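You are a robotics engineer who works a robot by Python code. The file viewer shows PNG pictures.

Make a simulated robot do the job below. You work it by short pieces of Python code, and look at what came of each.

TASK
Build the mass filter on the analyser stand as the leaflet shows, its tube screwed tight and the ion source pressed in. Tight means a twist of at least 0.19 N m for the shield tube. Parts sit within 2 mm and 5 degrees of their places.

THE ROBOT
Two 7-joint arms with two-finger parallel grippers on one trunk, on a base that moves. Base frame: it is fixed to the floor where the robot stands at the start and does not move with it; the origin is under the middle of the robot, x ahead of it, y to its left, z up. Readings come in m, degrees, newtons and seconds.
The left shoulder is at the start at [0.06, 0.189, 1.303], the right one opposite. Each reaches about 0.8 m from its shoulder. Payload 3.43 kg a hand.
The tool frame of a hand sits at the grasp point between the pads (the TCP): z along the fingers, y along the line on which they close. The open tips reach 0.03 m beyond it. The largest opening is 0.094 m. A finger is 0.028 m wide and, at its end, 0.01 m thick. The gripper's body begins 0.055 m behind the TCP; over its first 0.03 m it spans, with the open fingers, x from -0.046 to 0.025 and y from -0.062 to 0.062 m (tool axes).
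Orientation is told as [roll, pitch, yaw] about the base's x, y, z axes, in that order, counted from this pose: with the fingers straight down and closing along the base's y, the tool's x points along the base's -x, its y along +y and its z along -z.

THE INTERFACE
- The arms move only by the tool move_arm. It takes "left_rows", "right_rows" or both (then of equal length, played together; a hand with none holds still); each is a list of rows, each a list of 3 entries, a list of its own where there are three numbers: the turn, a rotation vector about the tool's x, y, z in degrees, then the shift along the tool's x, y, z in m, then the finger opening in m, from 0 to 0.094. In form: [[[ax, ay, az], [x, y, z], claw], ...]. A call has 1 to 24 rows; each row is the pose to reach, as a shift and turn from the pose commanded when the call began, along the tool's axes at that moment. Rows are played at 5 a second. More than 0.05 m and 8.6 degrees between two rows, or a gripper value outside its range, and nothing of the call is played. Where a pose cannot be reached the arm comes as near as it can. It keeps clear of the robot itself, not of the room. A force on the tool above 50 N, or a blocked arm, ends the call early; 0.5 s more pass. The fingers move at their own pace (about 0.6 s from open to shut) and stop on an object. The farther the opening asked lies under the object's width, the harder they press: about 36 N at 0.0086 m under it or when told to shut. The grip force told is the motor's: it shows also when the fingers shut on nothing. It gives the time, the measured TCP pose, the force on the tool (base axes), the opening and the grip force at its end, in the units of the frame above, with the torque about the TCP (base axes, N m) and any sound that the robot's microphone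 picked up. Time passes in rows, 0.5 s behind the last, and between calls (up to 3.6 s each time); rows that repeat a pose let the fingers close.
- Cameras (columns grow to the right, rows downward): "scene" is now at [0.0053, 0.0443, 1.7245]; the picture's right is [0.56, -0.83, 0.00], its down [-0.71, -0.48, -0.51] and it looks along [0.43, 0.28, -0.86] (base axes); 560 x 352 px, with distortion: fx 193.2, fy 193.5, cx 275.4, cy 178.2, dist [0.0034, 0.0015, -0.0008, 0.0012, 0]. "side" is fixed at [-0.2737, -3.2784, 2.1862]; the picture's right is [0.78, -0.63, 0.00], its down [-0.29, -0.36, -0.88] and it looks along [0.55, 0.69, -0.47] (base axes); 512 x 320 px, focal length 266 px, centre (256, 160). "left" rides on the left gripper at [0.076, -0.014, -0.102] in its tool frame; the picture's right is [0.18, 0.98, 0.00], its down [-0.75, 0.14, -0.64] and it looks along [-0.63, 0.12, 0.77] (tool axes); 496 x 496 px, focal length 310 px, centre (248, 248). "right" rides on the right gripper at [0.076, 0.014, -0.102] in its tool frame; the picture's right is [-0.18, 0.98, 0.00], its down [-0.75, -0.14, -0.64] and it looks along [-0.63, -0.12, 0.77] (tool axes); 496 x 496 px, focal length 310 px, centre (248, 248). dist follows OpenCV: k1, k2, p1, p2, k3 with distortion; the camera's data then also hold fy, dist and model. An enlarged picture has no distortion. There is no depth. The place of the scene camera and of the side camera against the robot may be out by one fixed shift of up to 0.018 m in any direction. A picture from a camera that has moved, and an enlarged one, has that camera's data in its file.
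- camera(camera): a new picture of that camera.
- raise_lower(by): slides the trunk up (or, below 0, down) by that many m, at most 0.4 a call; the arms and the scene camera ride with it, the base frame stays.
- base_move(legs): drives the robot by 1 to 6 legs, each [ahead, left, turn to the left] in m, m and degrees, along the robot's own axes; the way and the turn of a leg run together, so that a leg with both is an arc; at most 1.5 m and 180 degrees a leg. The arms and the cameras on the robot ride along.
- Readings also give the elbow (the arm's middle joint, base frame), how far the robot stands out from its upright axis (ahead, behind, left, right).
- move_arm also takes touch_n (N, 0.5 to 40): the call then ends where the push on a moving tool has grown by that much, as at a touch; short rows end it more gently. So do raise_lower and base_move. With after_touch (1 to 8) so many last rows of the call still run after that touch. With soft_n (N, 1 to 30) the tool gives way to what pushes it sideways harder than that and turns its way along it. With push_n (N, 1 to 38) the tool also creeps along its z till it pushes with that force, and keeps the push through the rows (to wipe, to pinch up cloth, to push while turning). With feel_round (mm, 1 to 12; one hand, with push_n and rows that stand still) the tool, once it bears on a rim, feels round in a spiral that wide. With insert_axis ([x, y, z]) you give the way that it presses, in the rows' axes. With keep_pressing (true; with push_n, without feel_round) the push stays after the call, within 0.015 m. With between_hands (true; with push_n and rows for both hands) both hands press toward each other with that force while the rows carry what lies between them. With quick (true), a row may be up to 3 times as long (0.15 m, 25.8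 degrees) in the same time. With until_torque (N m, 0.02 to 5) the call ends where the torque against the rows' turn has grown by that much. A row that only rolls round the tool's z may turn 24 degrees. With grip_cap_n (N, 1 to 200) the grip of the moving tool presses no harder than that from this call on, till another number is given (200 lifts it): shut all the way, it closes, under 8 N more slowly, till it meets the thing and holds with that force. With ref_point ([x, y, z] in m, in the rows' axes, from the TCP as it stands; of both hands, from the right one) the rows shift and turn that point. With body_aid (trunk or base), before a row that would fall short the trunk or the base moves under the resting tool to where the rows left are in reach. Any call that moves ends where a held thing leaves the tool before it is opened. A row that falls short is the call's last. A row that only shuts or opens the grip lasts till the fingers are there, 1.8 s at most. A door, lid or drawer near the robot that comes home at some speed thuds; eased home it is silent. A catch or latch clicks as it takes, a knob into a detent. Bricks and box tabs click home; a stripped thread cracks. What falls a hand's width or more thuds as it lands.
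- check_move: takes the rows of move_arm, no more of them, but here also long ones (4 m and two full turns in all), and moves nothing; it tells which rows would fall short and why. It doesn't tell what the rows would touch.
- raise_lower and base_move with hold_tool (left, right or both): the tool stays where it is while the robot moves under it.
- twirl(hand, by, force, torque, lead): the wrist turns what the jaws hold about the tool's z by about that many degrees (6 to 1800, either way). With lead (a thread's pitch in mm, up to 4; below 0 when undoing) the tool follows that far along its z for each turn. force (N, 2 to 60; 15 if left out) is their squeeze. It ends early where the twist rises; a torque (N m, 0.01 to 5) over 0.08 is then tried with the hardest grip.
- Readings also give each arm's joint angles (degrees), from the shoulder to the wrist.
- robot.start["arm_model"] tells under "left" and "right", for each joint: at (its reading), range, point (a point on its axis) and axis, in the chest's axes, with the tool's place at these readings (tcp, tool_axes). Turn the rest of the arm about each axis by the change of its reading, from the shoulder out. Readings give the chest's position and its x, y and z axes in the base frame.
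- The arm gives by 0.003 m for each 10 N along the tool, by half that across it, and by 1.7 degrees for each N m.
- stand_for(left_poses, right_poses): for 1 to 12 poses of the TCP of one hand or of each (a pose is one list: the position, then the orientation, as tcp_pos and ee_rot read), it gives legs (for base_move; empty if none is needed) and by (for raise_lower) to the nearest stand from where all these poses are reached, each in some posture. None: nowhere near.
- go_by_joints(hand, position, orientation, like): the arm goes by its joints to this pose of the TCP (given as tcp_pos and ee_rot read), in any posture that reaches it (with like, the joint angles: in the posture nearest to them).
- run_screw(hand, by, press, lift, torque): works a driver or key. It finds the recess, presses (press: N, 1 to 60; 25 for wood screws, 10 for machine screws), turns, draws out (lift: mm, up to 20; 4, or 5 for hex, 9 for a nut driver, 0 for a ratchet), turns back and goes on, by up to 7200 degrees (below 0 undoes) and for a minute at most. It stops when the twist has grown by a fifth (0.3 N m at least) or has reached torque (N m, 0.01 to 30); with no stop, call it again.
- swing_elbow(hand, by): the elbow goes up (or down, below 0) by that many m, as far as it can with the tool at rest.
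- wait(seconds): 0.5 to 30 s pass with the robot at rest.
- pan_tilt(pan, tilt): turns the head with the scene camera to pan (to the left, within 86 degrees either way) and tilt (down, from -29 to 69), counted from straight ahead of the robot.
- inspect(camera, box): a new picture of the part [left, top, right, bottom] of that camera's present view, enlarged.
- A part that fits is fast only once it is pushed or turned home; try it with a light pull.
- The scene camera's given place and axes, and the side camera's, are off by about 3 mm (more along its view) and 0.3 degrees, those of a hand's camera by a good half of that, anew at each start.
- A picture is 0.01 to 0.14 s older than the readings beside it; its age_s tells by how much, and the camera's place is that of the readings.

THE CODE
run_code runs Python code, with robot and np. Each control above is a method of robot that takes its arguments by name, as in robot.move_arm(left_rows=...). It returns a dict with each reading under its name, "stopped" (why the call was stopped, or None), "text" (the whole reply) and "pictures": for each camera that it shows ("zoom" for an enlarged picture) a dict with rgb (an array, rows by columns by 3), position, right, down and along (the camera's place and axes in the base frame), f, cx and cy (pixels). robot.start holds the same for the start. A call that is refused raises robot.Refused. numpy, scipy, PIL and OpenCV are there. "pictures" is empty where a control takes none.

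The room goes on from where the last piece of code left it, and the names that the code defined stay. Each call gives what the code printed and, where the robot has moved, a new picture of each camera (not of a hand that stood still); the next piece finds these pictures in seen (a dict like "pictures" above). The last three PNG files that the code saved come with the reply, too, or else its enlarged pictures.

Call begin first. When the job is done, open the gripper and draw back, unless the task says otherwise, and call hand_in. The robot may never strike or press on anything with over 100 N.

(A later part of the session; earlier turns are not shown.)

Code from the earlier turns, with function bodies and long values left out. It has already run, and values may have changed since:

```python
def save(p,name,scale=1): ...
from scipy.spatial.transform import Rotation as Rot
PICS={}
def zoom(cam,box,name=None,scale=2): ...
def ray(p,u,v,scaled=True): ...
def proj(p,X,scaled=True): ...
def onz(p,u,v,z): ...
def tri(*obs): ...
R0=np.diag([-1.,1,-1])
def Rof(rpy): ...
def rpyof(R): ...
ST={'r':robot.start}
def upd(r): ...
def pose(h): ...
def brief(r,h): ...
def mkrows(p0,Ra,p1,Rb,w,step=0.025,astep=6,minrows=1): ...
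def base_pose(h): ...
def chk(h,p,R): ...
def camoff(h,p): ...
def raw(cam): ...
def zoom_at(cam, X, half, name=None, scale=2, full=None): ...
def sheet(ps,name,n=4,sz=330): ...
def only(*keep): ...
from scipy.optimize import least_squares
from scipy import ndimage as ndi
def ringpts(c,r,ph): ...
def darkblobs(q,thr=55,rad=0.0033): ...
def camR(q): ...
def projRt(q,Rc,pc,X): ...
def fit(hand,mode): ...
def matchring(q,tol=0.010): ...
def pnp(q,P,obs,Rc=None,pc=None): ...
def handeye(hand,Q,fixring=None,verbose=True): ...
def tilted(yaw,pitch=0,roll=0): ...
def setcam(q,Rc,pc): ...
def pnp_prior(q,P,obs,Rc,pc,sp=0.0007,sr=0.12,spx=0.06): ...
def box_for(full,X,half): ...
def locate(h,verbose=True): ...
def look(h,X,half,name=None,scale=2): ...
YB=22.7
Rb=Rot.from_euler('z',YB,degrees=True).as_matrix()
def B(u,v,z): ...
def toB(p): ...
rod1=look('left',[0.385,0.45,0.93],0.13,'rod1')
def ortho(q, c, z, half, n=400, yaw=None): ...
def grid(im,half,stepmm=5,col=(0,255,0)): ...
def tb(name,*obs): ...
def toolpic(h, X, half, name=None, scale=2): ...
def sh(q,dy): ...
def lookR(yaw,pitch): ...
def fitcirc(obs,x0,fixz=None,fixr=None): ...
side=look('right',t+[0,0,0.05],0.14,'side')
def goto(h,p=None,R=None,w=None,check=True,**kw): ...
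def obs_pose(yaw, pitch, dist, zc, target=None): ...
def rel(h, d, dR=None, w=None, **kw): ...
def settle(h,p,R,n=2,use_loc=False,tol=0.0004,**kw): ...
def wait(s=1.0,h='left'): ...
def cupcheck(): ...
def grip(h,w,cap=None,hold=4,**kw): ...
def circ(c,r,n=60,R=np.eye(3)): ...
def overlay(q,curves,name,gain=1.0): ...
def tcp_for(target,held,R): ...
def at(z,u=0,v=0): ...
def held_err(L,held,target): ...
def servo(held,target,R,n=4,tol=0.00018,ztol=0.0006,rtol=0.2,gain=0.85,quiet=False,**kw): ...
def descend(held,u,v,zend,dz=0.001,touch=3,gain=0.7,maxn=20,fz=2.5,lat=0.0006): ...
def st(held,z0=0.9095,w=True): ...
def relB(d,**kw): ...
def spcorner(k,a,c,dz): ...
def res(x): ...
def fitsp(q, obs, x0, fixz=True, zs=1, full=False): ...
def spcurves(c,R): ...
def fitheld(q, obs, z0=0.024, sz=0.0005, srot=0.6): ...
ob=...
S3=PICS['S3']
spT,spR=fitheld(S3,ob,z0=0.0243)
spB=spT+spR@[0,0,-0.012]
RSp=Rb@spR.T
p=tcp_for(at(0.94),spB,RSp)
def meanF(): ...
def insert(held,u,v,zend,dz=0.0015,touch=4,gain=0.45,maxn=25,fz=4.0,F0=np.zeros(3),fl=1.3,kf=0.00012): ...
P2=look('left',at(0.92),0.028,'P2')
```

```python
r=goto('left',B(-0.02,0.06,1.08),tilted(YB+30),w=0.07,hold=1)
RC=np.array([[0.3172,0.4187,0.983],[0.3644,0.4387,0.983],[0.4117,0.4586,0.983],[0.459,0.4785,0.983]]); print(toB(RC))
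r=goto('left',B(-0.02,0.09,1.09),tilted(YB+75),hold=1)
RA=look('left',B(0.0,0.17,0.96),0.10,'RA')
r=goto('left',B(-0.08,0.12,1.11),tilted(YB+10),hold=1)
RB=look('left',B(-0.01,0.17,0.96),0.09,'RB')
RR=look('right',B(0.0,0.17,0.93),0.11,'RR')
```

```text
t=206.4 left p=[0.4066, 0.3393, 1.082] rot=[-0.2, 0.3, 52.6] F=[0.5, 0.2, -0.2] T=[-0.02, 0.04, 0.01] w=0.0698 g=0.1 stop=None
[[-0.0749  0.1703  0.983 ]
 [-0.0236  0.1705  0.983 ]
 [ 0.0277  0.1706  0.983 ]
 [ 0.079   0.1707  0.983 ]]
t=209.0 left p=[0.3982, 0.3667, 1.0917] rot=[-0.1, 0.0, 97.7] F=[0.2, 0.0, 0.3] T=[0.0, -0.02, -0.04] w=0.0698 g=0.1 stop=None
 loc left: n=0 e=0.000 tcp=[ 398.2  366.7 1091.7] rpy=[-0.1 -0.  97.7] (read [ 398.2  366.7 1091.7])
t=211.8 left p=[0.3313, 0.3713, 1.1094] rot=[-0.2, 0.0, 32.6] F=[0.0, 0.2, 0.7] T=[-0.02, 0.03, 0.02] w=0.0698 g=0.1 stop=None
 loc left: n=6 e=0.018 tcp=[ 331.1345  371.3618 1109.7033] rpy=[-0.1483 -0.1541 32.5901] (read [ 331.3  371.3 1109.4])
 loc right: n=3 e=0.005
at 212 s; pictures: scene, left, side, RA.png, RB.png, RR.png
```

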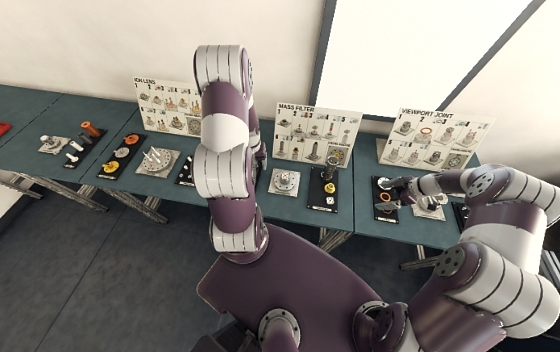

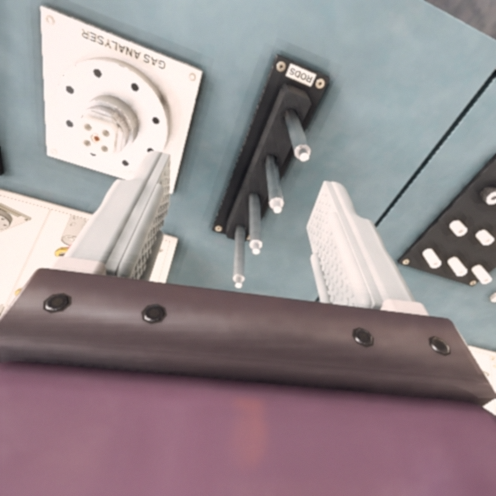

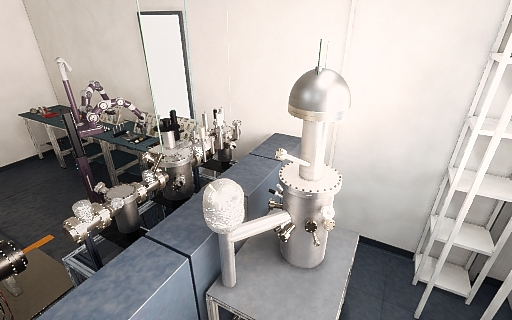

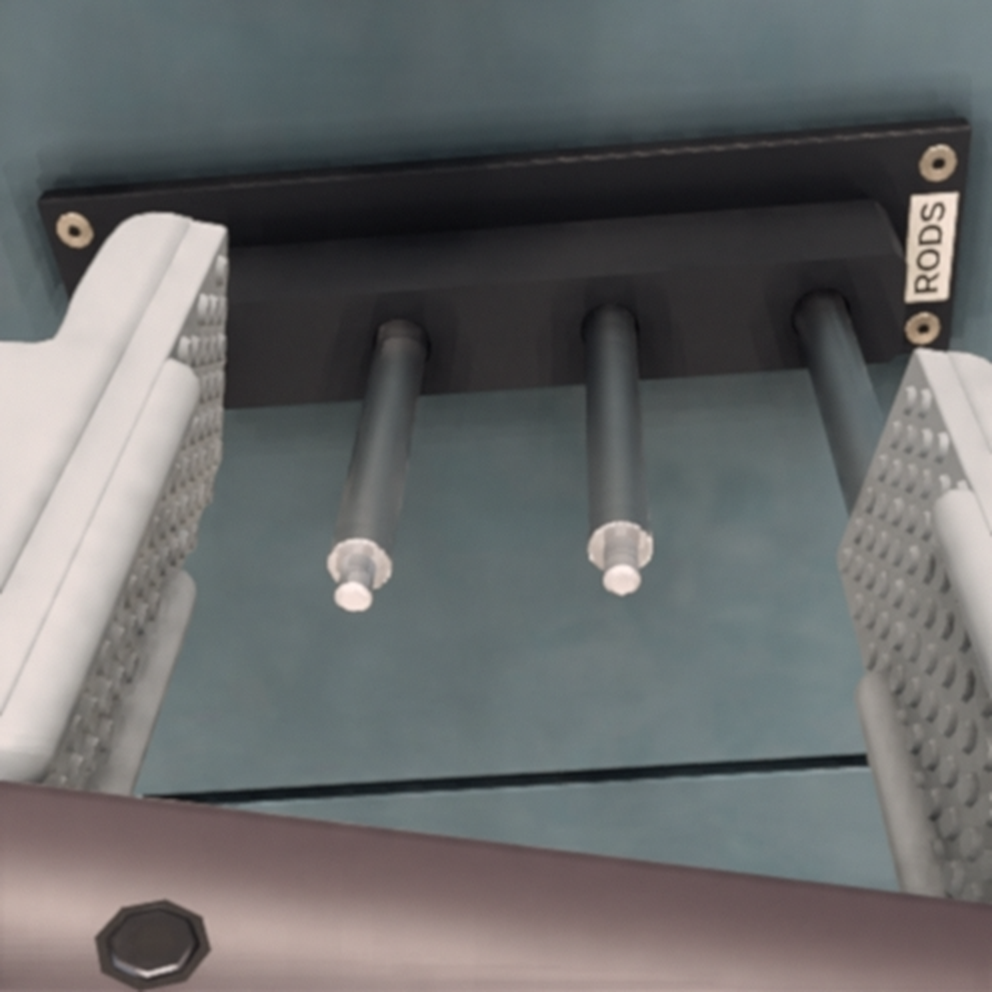

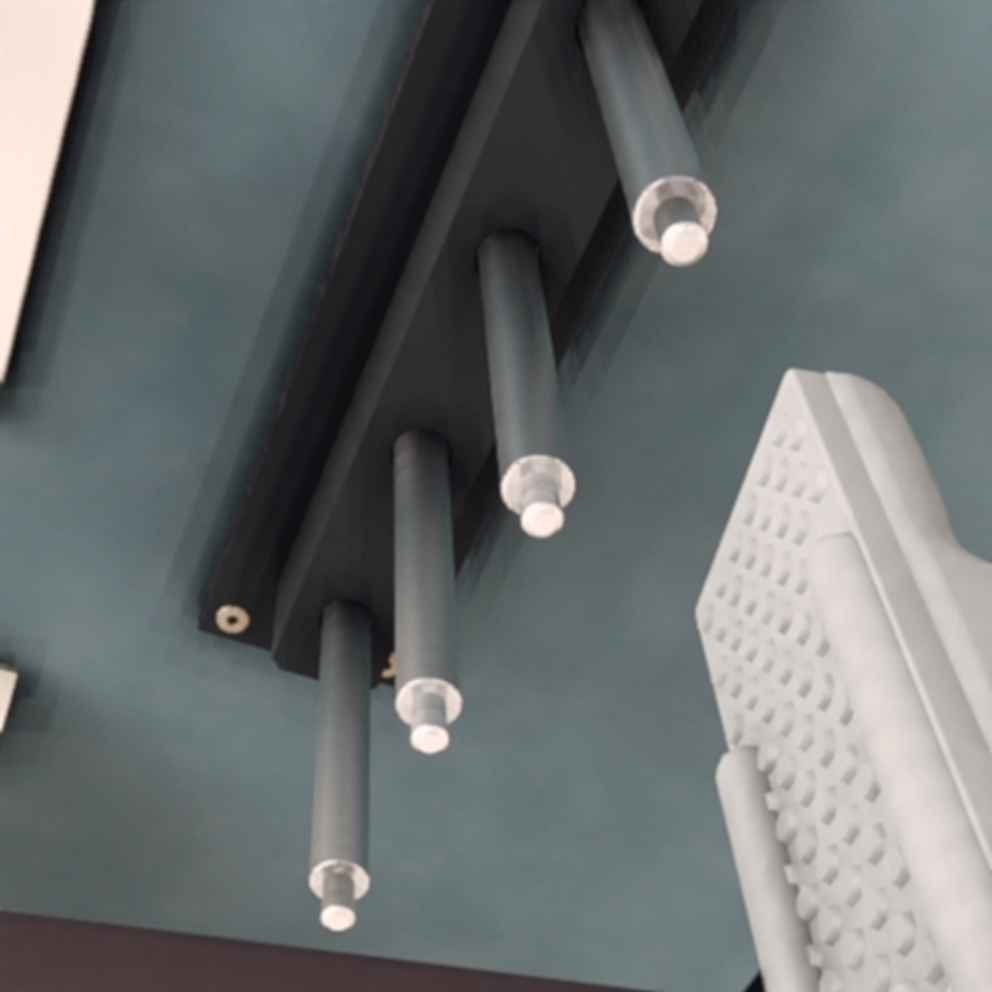

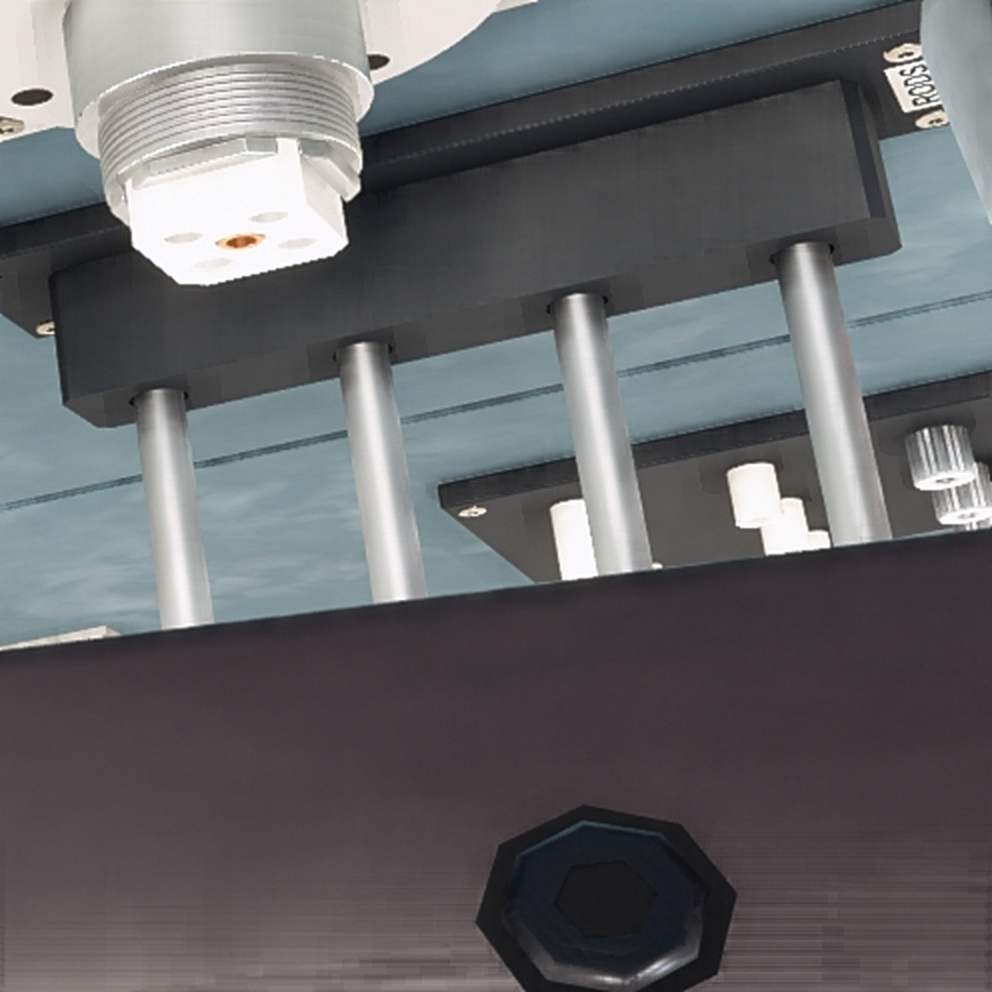

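```python
t1=[(661,235),(568,493),(494,694),(434,856)]; s1=[(647,224),(558,476),(487,677),(430,834)]
tB=[(684,244),(542,520),(429,739),(338,918)]; sB_=[(675,214),(538,488),(429,704),(339,881)]
tA={1:(622,579),2:(353,597)}; sA_={1:(620,548),2:(360,566)}
sideT=[(745,127),(633,185),(531,237),(438,284)]
RT=[];RSH=[]
for i in range(4):
    o=[(rod1,*t1[i]),(RB,*tB[i]),(side,*sideT[i])]+([(RA,*tA[i])] if i in tA else [])
    RT.append(tb('top%d'%i,*o))
    o=[(rod1,*s1[i]),(RB,*sB_[i])]+([(RA,*sA_[i])] if i in tA else [])
    RSH.append(tb('sh%d'%i,*o))
print(fitcirc([(RB,[(633,215),(717,212),(676,176)])],[*RSH[0],0.006],fixz=RSH[0][2])[0]*1000)
print(fitcirc([(RB,[(661,244),(708,243),(684,222),(684,266)])],[*RT[0],0.003],fixz=RT[0][2])[0]*1000)
tb('rack top',(RB,509,255),(RA,611,328)); tb('screw',(RB,232,619),(RA,74,230))
```

```text
top0 [317.2449 419.0251 988.1078] B [-74.7069 170.5747 988.1078] err [0.268  0.148  0.1467]
sh0 [317.1408 419.0731 977.9146] B [-74.7845 170.6592 977.9146] err [0.0333 0.0333]
top1 [363.486  438.349  988.8436] B [-24.5905 170.5571 988.8436] err [0.2235 0.1769 0.2291 0.4455]
sh1 [363.4553 438.1752 979.5048] B [-24.686  170.4086 979.5048] err [0.172  0.1749 0.3462]
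top2 [409.6978 457.5527 989.0702] B [ 25.4524 170.4398 989.0702] err [0.4169 0.2316 0.1325 0.6773]
sh2 [409.6566 457.4842 979.8279] B [ 25.388  170.3926 979.8279] err [0.3901 0.559  0.3913]
top3 [455.6158 476.3594 989.1894] B [ 75.0712 170.0697 989.1894] err [0.2556 0.2793 0.0303]
sh3 [455.7594 476.6269 978.9675] B [ 75.3068 170.2611 978.9675] err [0.0075 0.0075]
[317.4816 419.3623 977.9146   6.269 ]
[317.3152 419.218  988.1078   3.3731]
rack top [363.0661 438.4621 888.2701] B [-24.9343 170.8235 888.2701] err [0.3842 0.3842]
screw [494.8218 469.5335 857.7985] B [108.606  148.6427 857.7985] err [0.5506 0.5506]
at 212 s; pictures: none, as the robot has not moved
```

```python
RODS=[B(-0.0748,0.1705,0.989),B(-0.0248,0.1705,0.989),B(0.0253,0.1704,0.989),B(0.0752,0.1702,0.989)]
OBS=obs_pose(97,-38,0.34,1.10); print(toB(OBS[0]))
r=goto('right',*OBS,hold=1)
XO=-0.0085
def rodgrasp(i,yaw,z): 
    R=tilted(YB+yaw); p=RODS[i]-R@np.array([XO,0,0]); p[2]=z; return p,R
p,R=rodgrasp(0,0,1.06); r=goto('left',p,R,w=0.018)
p,R=rodgrasp(0,0,1.030); r=goto('left',p,R,hold=2,touch_n=3,step=0.008)
q=look('left',RODS[0]-[0,0,0.004],0.02,'P1')
overlay(q,[circ(RODS[0],0.003),circ(RODS[0]-[0,0,0.01],0.006)],'o1')
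q=look('right',at(0.98),0.09,'P1r')
```

```text
[-0.0453 -0.213   1.0664]
t=214.2 right p=[0.488, 0.0769, 1.0649] rot=[-0.1, -38.0, 97.0] F=[-0.1, 0.5, -0.2] T=[-0.02, -0.02, -0.01] w=0.0942 g=0.0 stop=None
t=215.3 left p=[0.3111, 0.4166, 1.0596] rot=[-0.2, 0.1, 22.7] F=[-0.2, -0.9, -0.1] T=[-0.02, 0.02, -0.03] w=0.0495 g=0.1 stop=None
t=217.2 left p=[0.3103, 0.4165, 1.0312] rot=[-0.3, 0.1, 22.7] F=[-0.7, 0.7, 0.3] T=[0.01, -0.01, 0.01] w=0.0175 g=0.1 stop=None
 loc left: n=5 e=0.057 tcp=[ 309.1962  417.3742 1030.5754] rpy=[-0.2912  0.0949 22.648 ] (read [ 310.3  416.5 1031.2])
 loc right: n=6 e=0.023
at 217 s; pictures: scene, right, left, side, P1.png, o1.png, P1r.png
```

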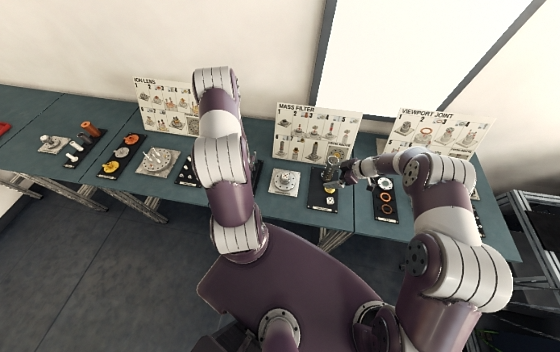

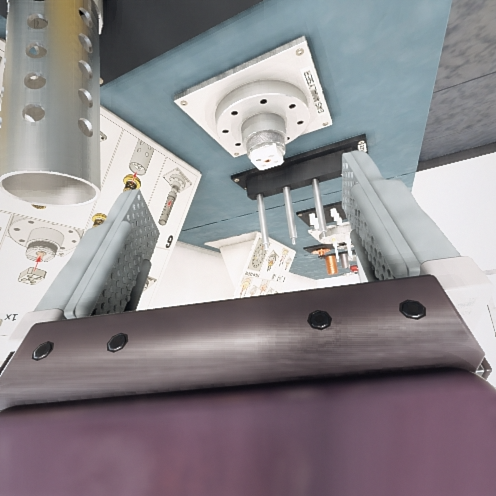

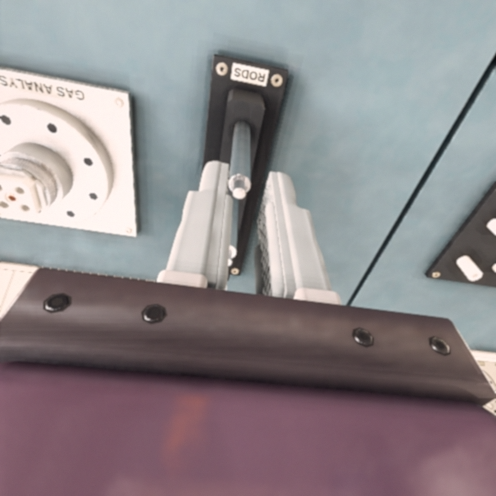

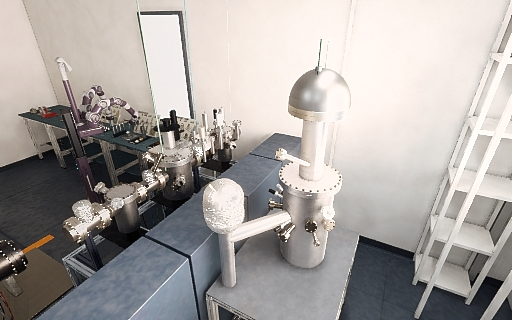

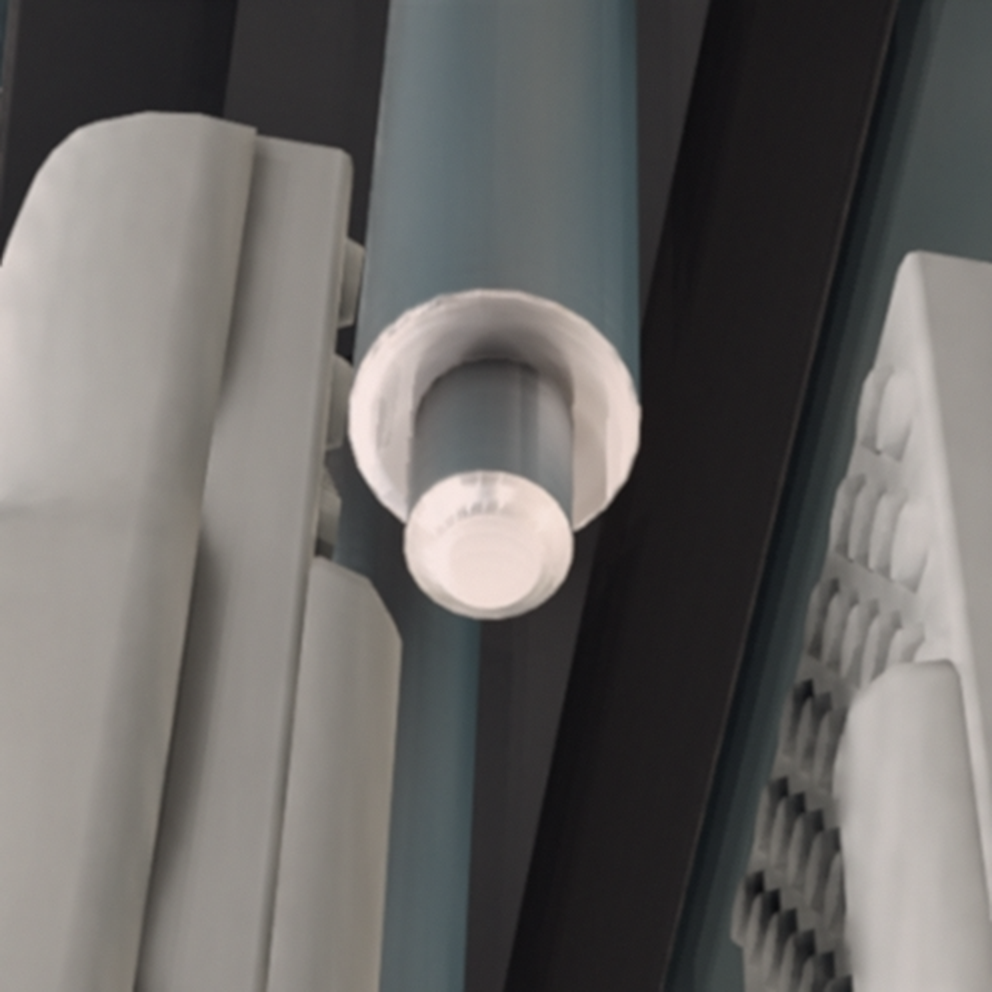

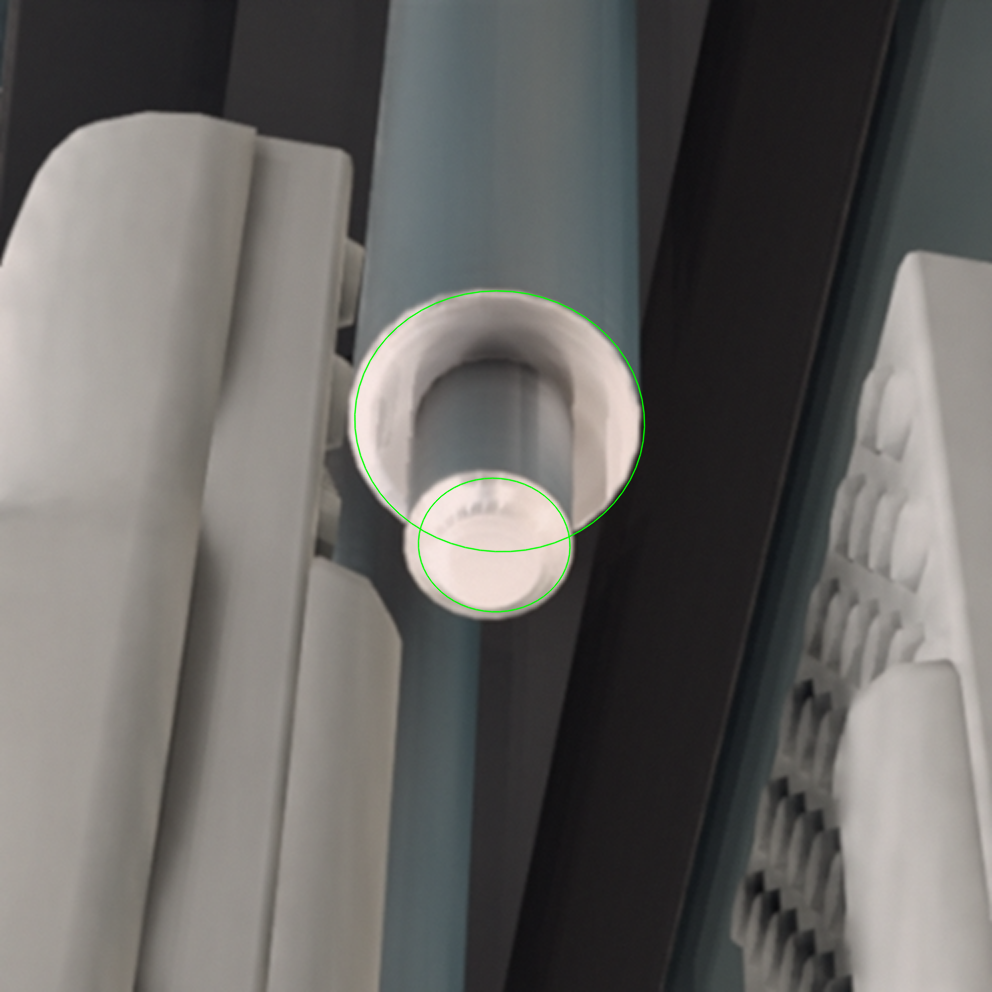

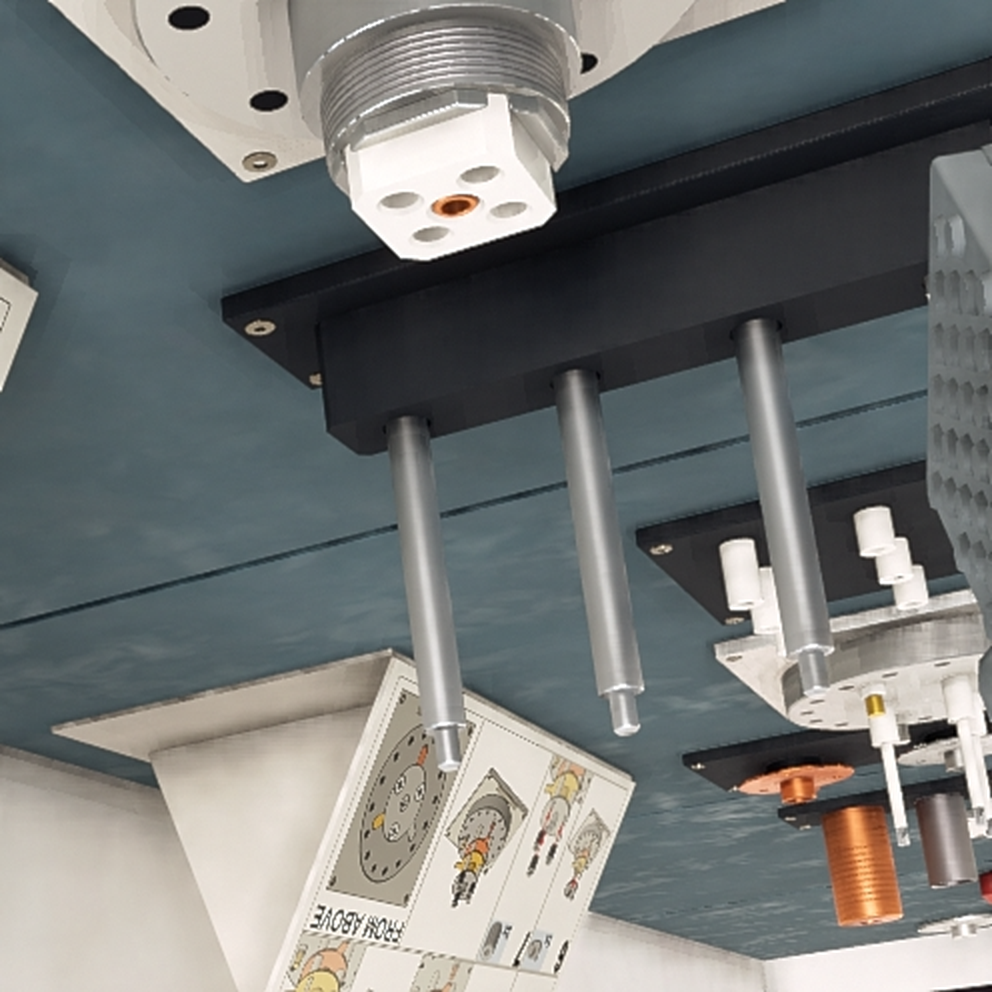

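```python
def edge_img(q,sig=1.0):
    a=q['rgb'].astype(np.float32)
    gx=np.stack([ndi.gaussian_filter(a[...,k],sig,order=(0,1)) for k in range(3)],-1); gy=np.stack([ndi.gaussian_filter(a[...,k],sig,order=(1,0)) for k in range(3)],-1)
    return gx,gy
def circscore(q,G,c,r,a0=0,a1=360,R=np.eye(3),n=48):
    a=np.radians(np.linspace(a0,a1,n)); D=np.stack([np.cos(a),np.sin(a),0*a],1)@R.T
    uv=proj(q,c+r*D,False)-0.5; t=np.gradient(uv,axis=0); t/=np.linalg.norm(t,axis=1)[:,None]+1e-9
    s=0
    for k in range(3):
        gx=ndi.map_coordinates(G[0][...,k],[uv[:,1],uv[:,0]],order=1); gy=ndi.map_coordinates(G[1][...,k],[uv[:,1],uv[:,0]],order=1)
        s=s+(gx*t[:,1]-gy*t[:,0])**2
    return np.mean(s**0.25)
def findcirc(q,parts,c0,rng=0.0025,sig=1.2):
    # parts: list of (dz,r,a0,a1)
    G=edge_img(q,sig); best=np.array(c0,float)
    for stp,rg in ((0.00015,rng),(0.00003,0.00018)):
        g=np.arange(-rg,rg+1e-9,stp); sc=[(sum(circscore(q,G,best+[dx,dy,dz],r,a0,a1) for dz,r,a0,a1 in parts),dx,dy) for dx in g for dy in g]
        s,dx,dy=max(sc); best=best+[dx,dy,0]
    return best,s
def rod_in_rack(i,name=None):
    q=look('left',RODS[i]-[0,0,0.004],0.02,name)
    c,s=findcirc(q,[(-0.010,0.006,0,360),(0,0.0033,0,360)],RODS[i])
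    h=q['R'].T@(c-q['t']); print('  pin (top of its cylinder) in tool',h*1000,'score',s,'world err',(c-RODS[i])*1000)
    if name: overlay(q,[circ(c,0.0033),circ(c-[0,0,0.01],0.006)],name)
    return h,q['R']
h,Rm=rod_in_rack(0)
want=np.array([XO,-0.0002,0.0212])
r=rel('left',Rm@(h-want),dR=[0.2,0,0],touch_n=3,step=0.004,hold=3)
h,Rm=rod_in_rack(0,'P1')
```

```text
pin (top of its cylinder) in tool [-8.068 -1.657 41.571] score 13.120099125008823 world err [ 0.11 -0.19  0.  ]
t=219.1 left p=[0.3079, 0.4157, 1.0095] rot=[0.3, -0.1, 22.6] F=[0.1, 0.3, 0.2] T=[-0.02, -0.02, 0.0] w=0.0175 g=0.1 stop=None
 loc left: n=4 e=0.030 tcp=[ 308.5771  416.1685 1009.962 ] rpy=[ 0.3544 -0.1786 22.5968] (read [ 307.9  415.7 1009.5])
  pin (top of its cylinder) in tool [-9.3671 -1.0209 20.9854] score 8.813388462399526 world err [0.44 0.05 0.  ]
at 219 s; pictures: scene, left, side, P1.png
```

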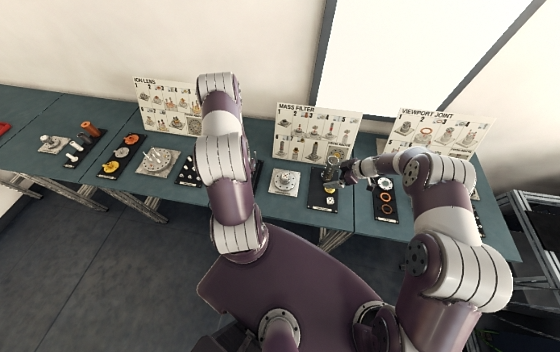

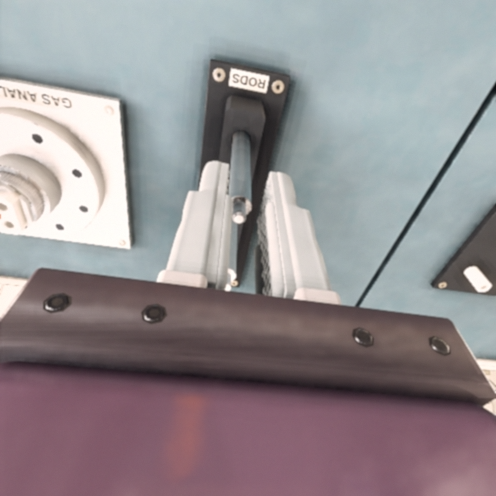

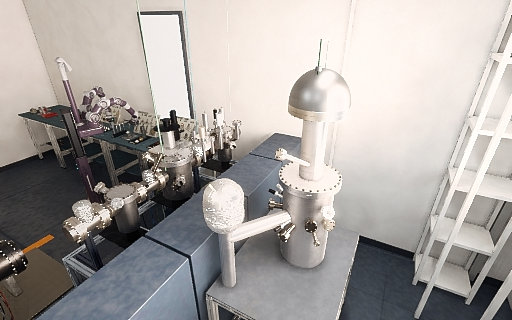

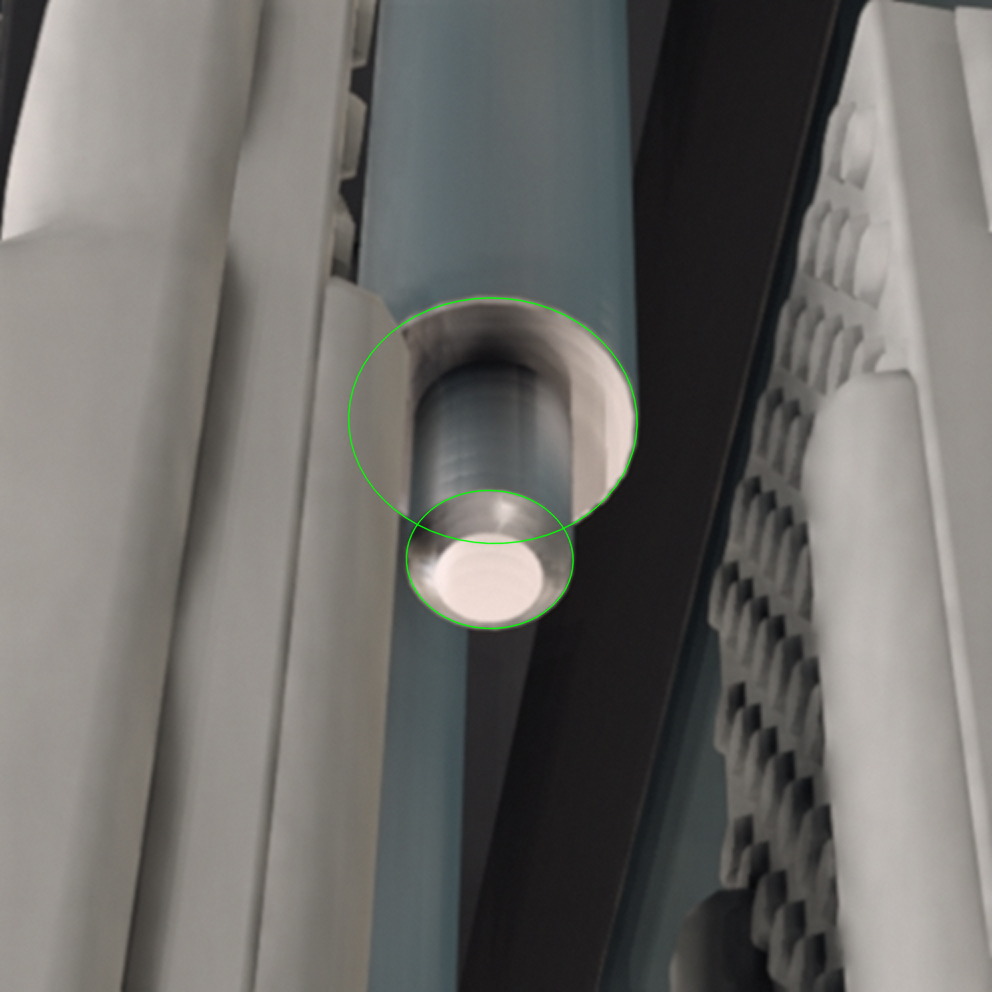

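```python
r=rel('left',Rm@np.array([-0.0006,-0.0005,-0.0008]),touch_n=3,step=0.002,hold=3)
h,Rm=rod_in_rack(0)
r=grip('left',0.0,cap=30,hold=6)
r=wait(0.6)
r=rel('left',[0,0,0.045],step=0.003,touch_n=6,hold=2)
r=wait(0.6)
H1=toolpic('left',[XO,0,0.09],0.04,'H1')
t,Rl=pose('left')
q=look('right',t-[0,0,0.08],0.10,'P1r')
```

```text
t=220.1 left p=[0.3087, 0.4147, 1.01] rot=[0.3, -0.1, 22.6] F=[-0.2, 0.1, 0.3] T=[-0.02, 0.04, -0.01] w=0.0175 g=0.1 stop=None
 loc left: n=4 e=0.037 tcp=[ 309.3975  415.7617 1010.7023] rpy=[ 0.3339 -0.1945 22.6014] (read [ 308.7  414.7 1010. ])
  pin (top of its cylinder) in tool [-8.6515 -0.3484 21.7301] score 8.895214801717705 world err [ 0.35 -0.01  0.  ]
t=221.9 left p=[0.3085, 0.4151, 1.0099] rot=[0.2, 0.1, 22.7] F=[0.3, 0.3, 0.3] T=[-0.09, -0.02, -0.04] w=0.0055 g=35.1 stop=None
t=222.5 left p=[0.3085, 0.4151, 1.0099] rot=[0.2, 0.1, 22.7] F=[0.2, 0.8, 0.4] T=[-0.05, -0.04, -0.02] w=0.0055 g=35.0 stop=None
t=226.1 left p=[0.3079, 0.4147, 1.056] rot=[0.2, 0.1, 22.7] F=[0.2, 0.1, -1.3] T=[-0.02, 0.04, 0.02] w=0.0055 g=35.1 stop=None
t=226.7 left p=[0.3079, 0.4146, 1.0559] rot=[0.2, 0.1, 22.7] F=[-0.4, -0.2, -0.5] T=[-0.01, 0.01, -0.01] w=0.0055 g=34.9 stop=None
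 loc right: n=6 e=0.019
at 227 s; pictures: scene, left, side, H1.png, P1r.png
```

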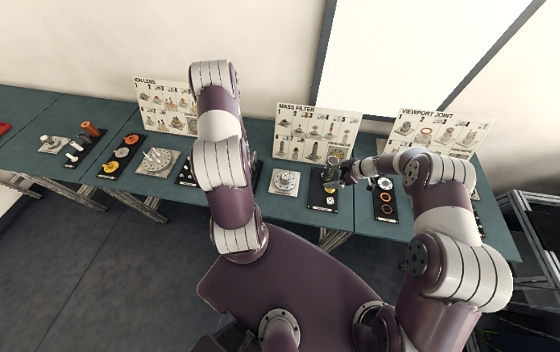

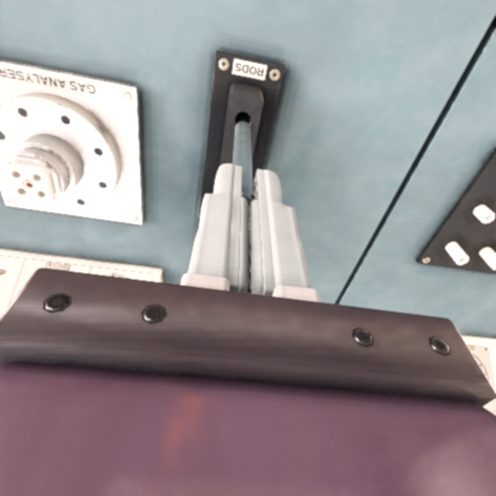

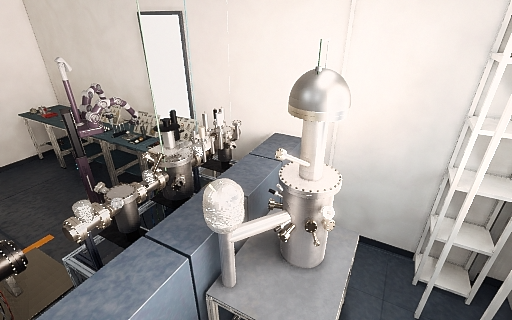

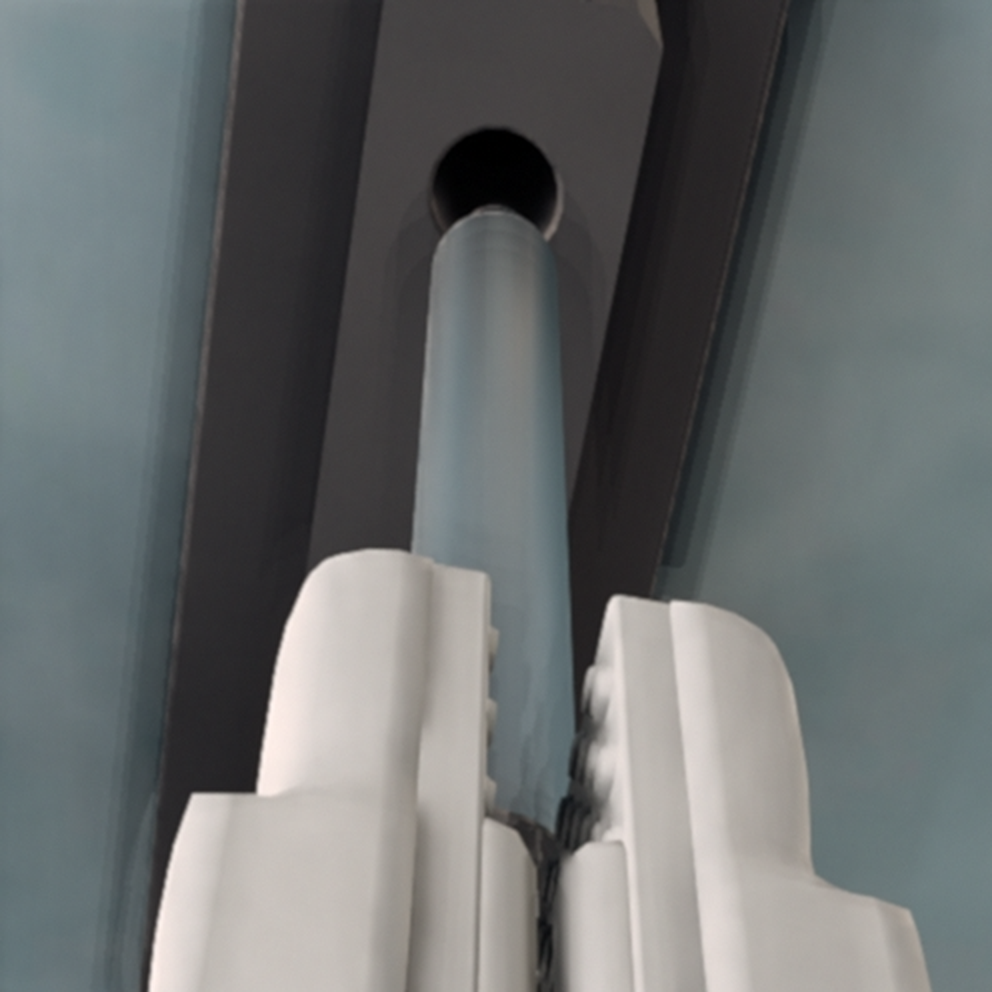

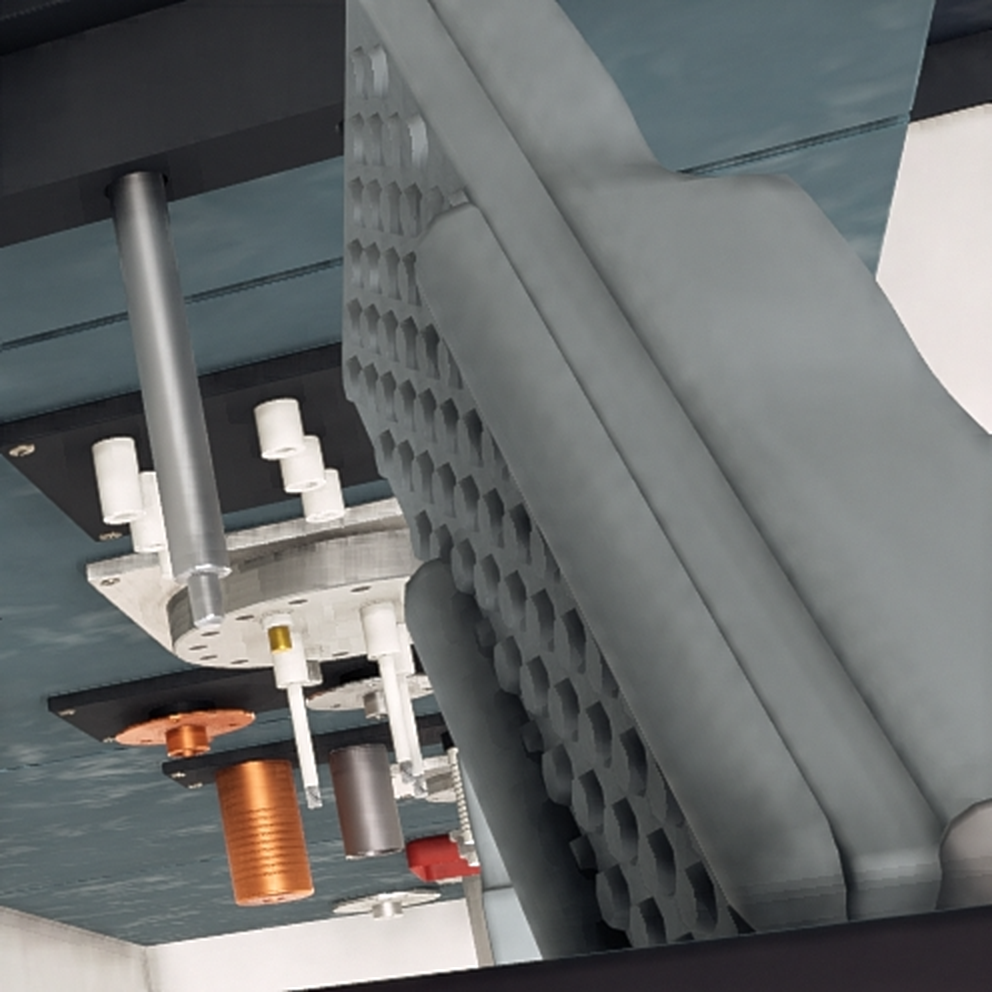

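```python
rodB=np.array([XO,-0.0002,0.152])
r=rel('left',[0,0,0.04],step=0.01)
R=tilted(YB)
p=tcp_for(at(0.940,0.008,0.008),rodB,R)
r=goto('left',p+[0,0,0.005],R,step=0.012); r=goto('left',p,R,hold=3)
HL=look('left',at(0.945,0.008,0.008),0.022,'HL')
HR=look('right',at(0.94,0.008,0.008),0.028,'HR')
HR2=look('right',at(1.055,0.008,0.008),0.028,'HR2')
```

```text
t=227.9 left p=[0.3098, 0.4142, 1.0966] rot=[0.2, 0.1, 22.7] F=[-0.2, 0.4, -1.0] T=[0.01, 0.02, 0.02] w=0.0055 g=35.5 stop=None
t=231.5 left p=[0.4478, 0.2982, 1.0983] rot=[-0.1, 0.1, 22.7] F=[0.1, -0.2, -1.4] T=[0.02, -0.05, 0.01] w=0.0055 g=34.7 stop=None
t=232.7 left p=[0.4475, 0.2979, 1.0939] rot=[-0.2, 0.1, 22.8] F=[-0.1, -0.3, -0.1] T=[-0.02, -0.03, -0.02] w=0.0055 g=35.3 stop=None
 loc left: n=7 e=0.028 tcp=[ 447.5255  298.5629 1093.4919] rpy=[-0.1632  0.1476 22.6251] (read [ 447.5  297.9 1093.9])
 loc right: n=6 e=0.018
at 233 s; pictures: scene, left, side, HL.png, HR.png, HR2.png
```

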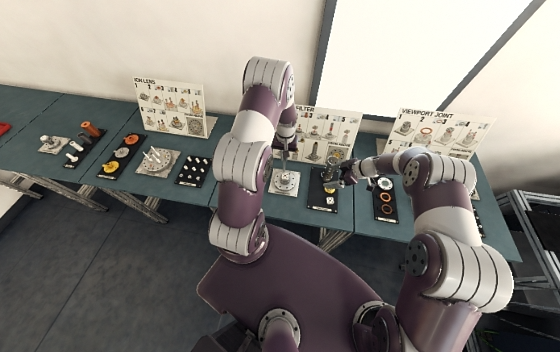

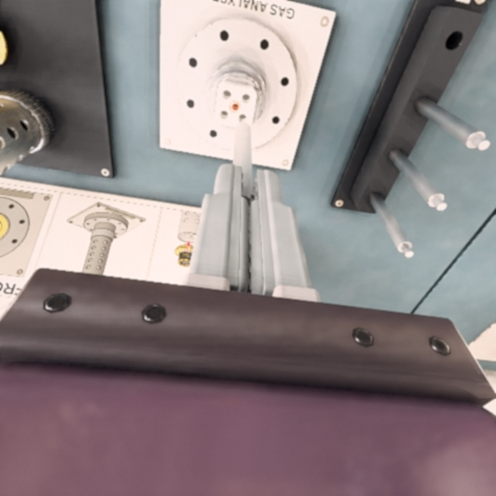

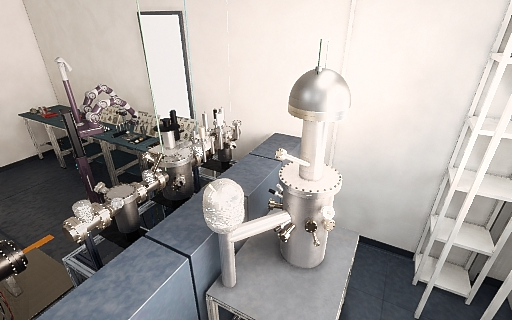

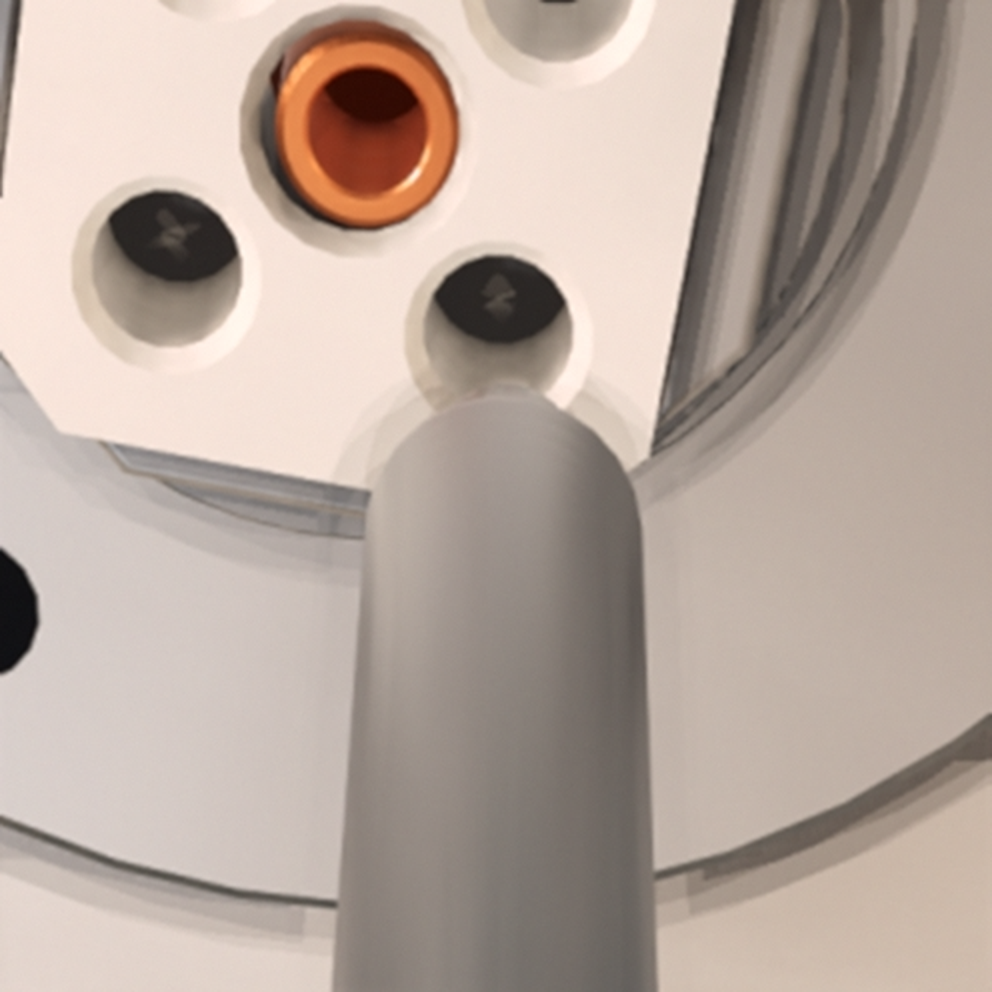

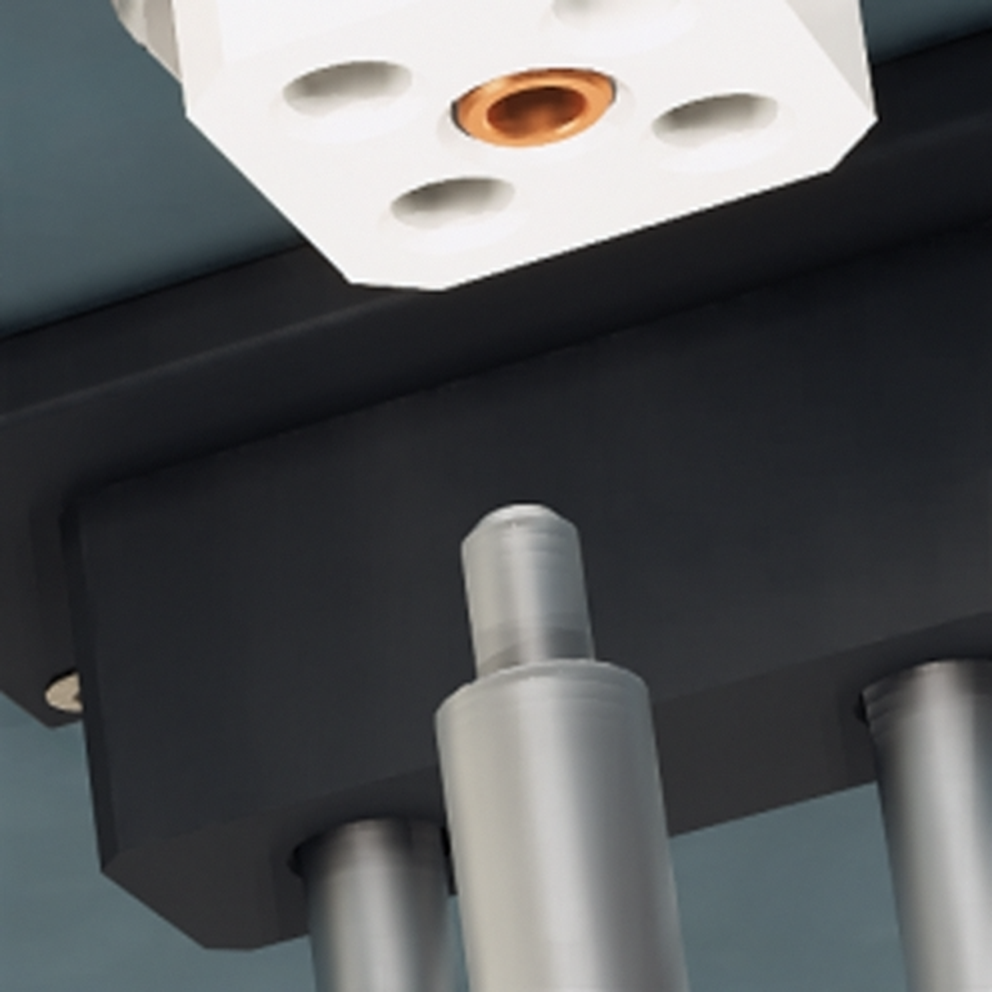

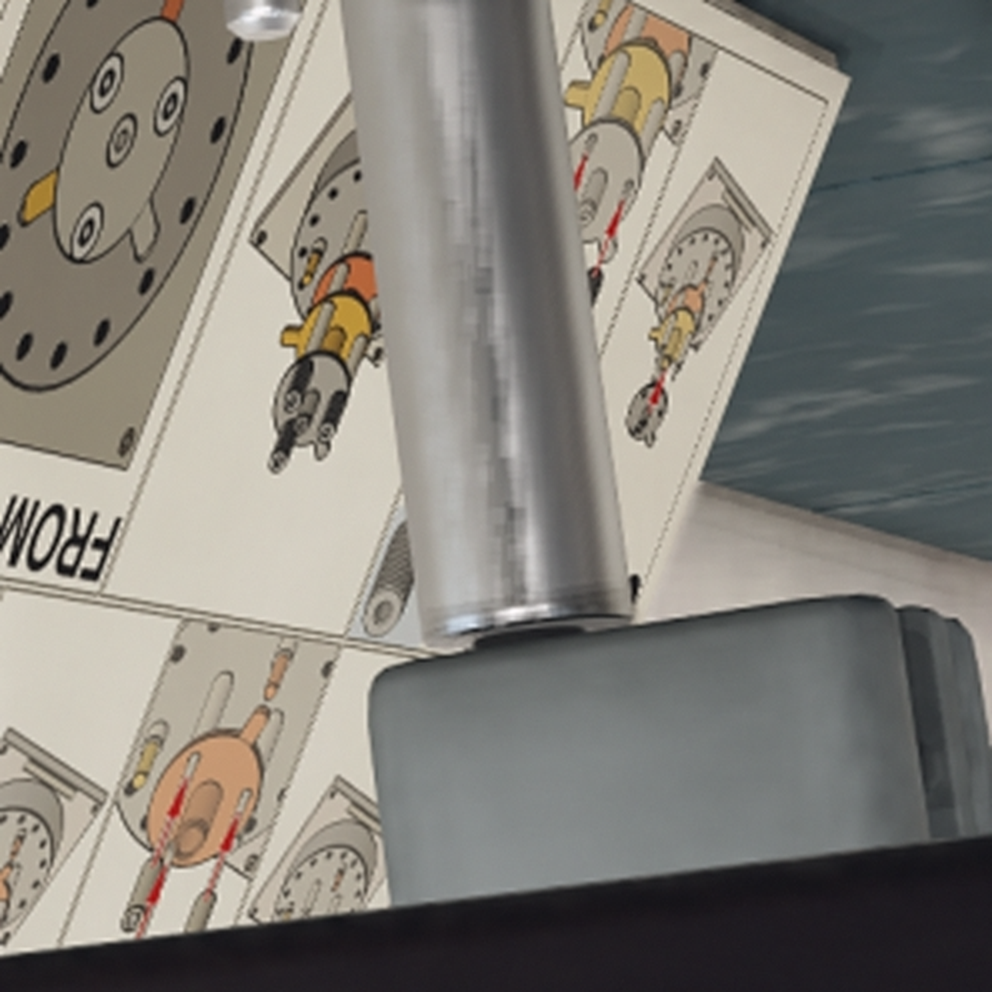

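```python
HL,HR,HR2=PICS['HL'],PICS['HR'],PICS['HR2']
lo=tb('lower shoulder',(HL,504,524),(HR,543,702))
def on_axis(q,u,v,c):
    o,d=ray(q,u,v); s=((c-o)[:2]@d[:2])/(d[:2]@d[:2]); return o+s*d
tip=on_axis(HR,519,524,lo); up=on_axis(HR2,530,630,lo)
print(toB(tip)*1000,toB(up)*1000)
t,Rl=HL['t'],HL['R']
for X in (tip,lo,up): print(Rl.T@(X-t)*1000)
overlay(HR,[circ(lo,0.006),circ(lo-[0,0,0.010],0.0033),circ(lo-[0,0,0.011],0.0022)]+spcurves(at(0.923),Rb),'o1')
overlay(HL,[circ(lo,0.006),circ(lo-[0,0,0.010],0.0033)]+spcurves(at(0.923),Rb),'o2')
```

```text
lower shoulder [455.0657 300.6347 952.6967] B [  6.7505   8.1693 952.6967] err [0.1824 0.1824]
[  6.9111   8.1182 941.9848] [   7.0797    8.0644 1062.7902]
[ -8.3078  -0.6078 151.4886]
[ -8.1196  -0.5874 140.777 ]
[-8.1653 -1.0054 30.6837]
at 233 s; pictures: o1.png, o2.png
```

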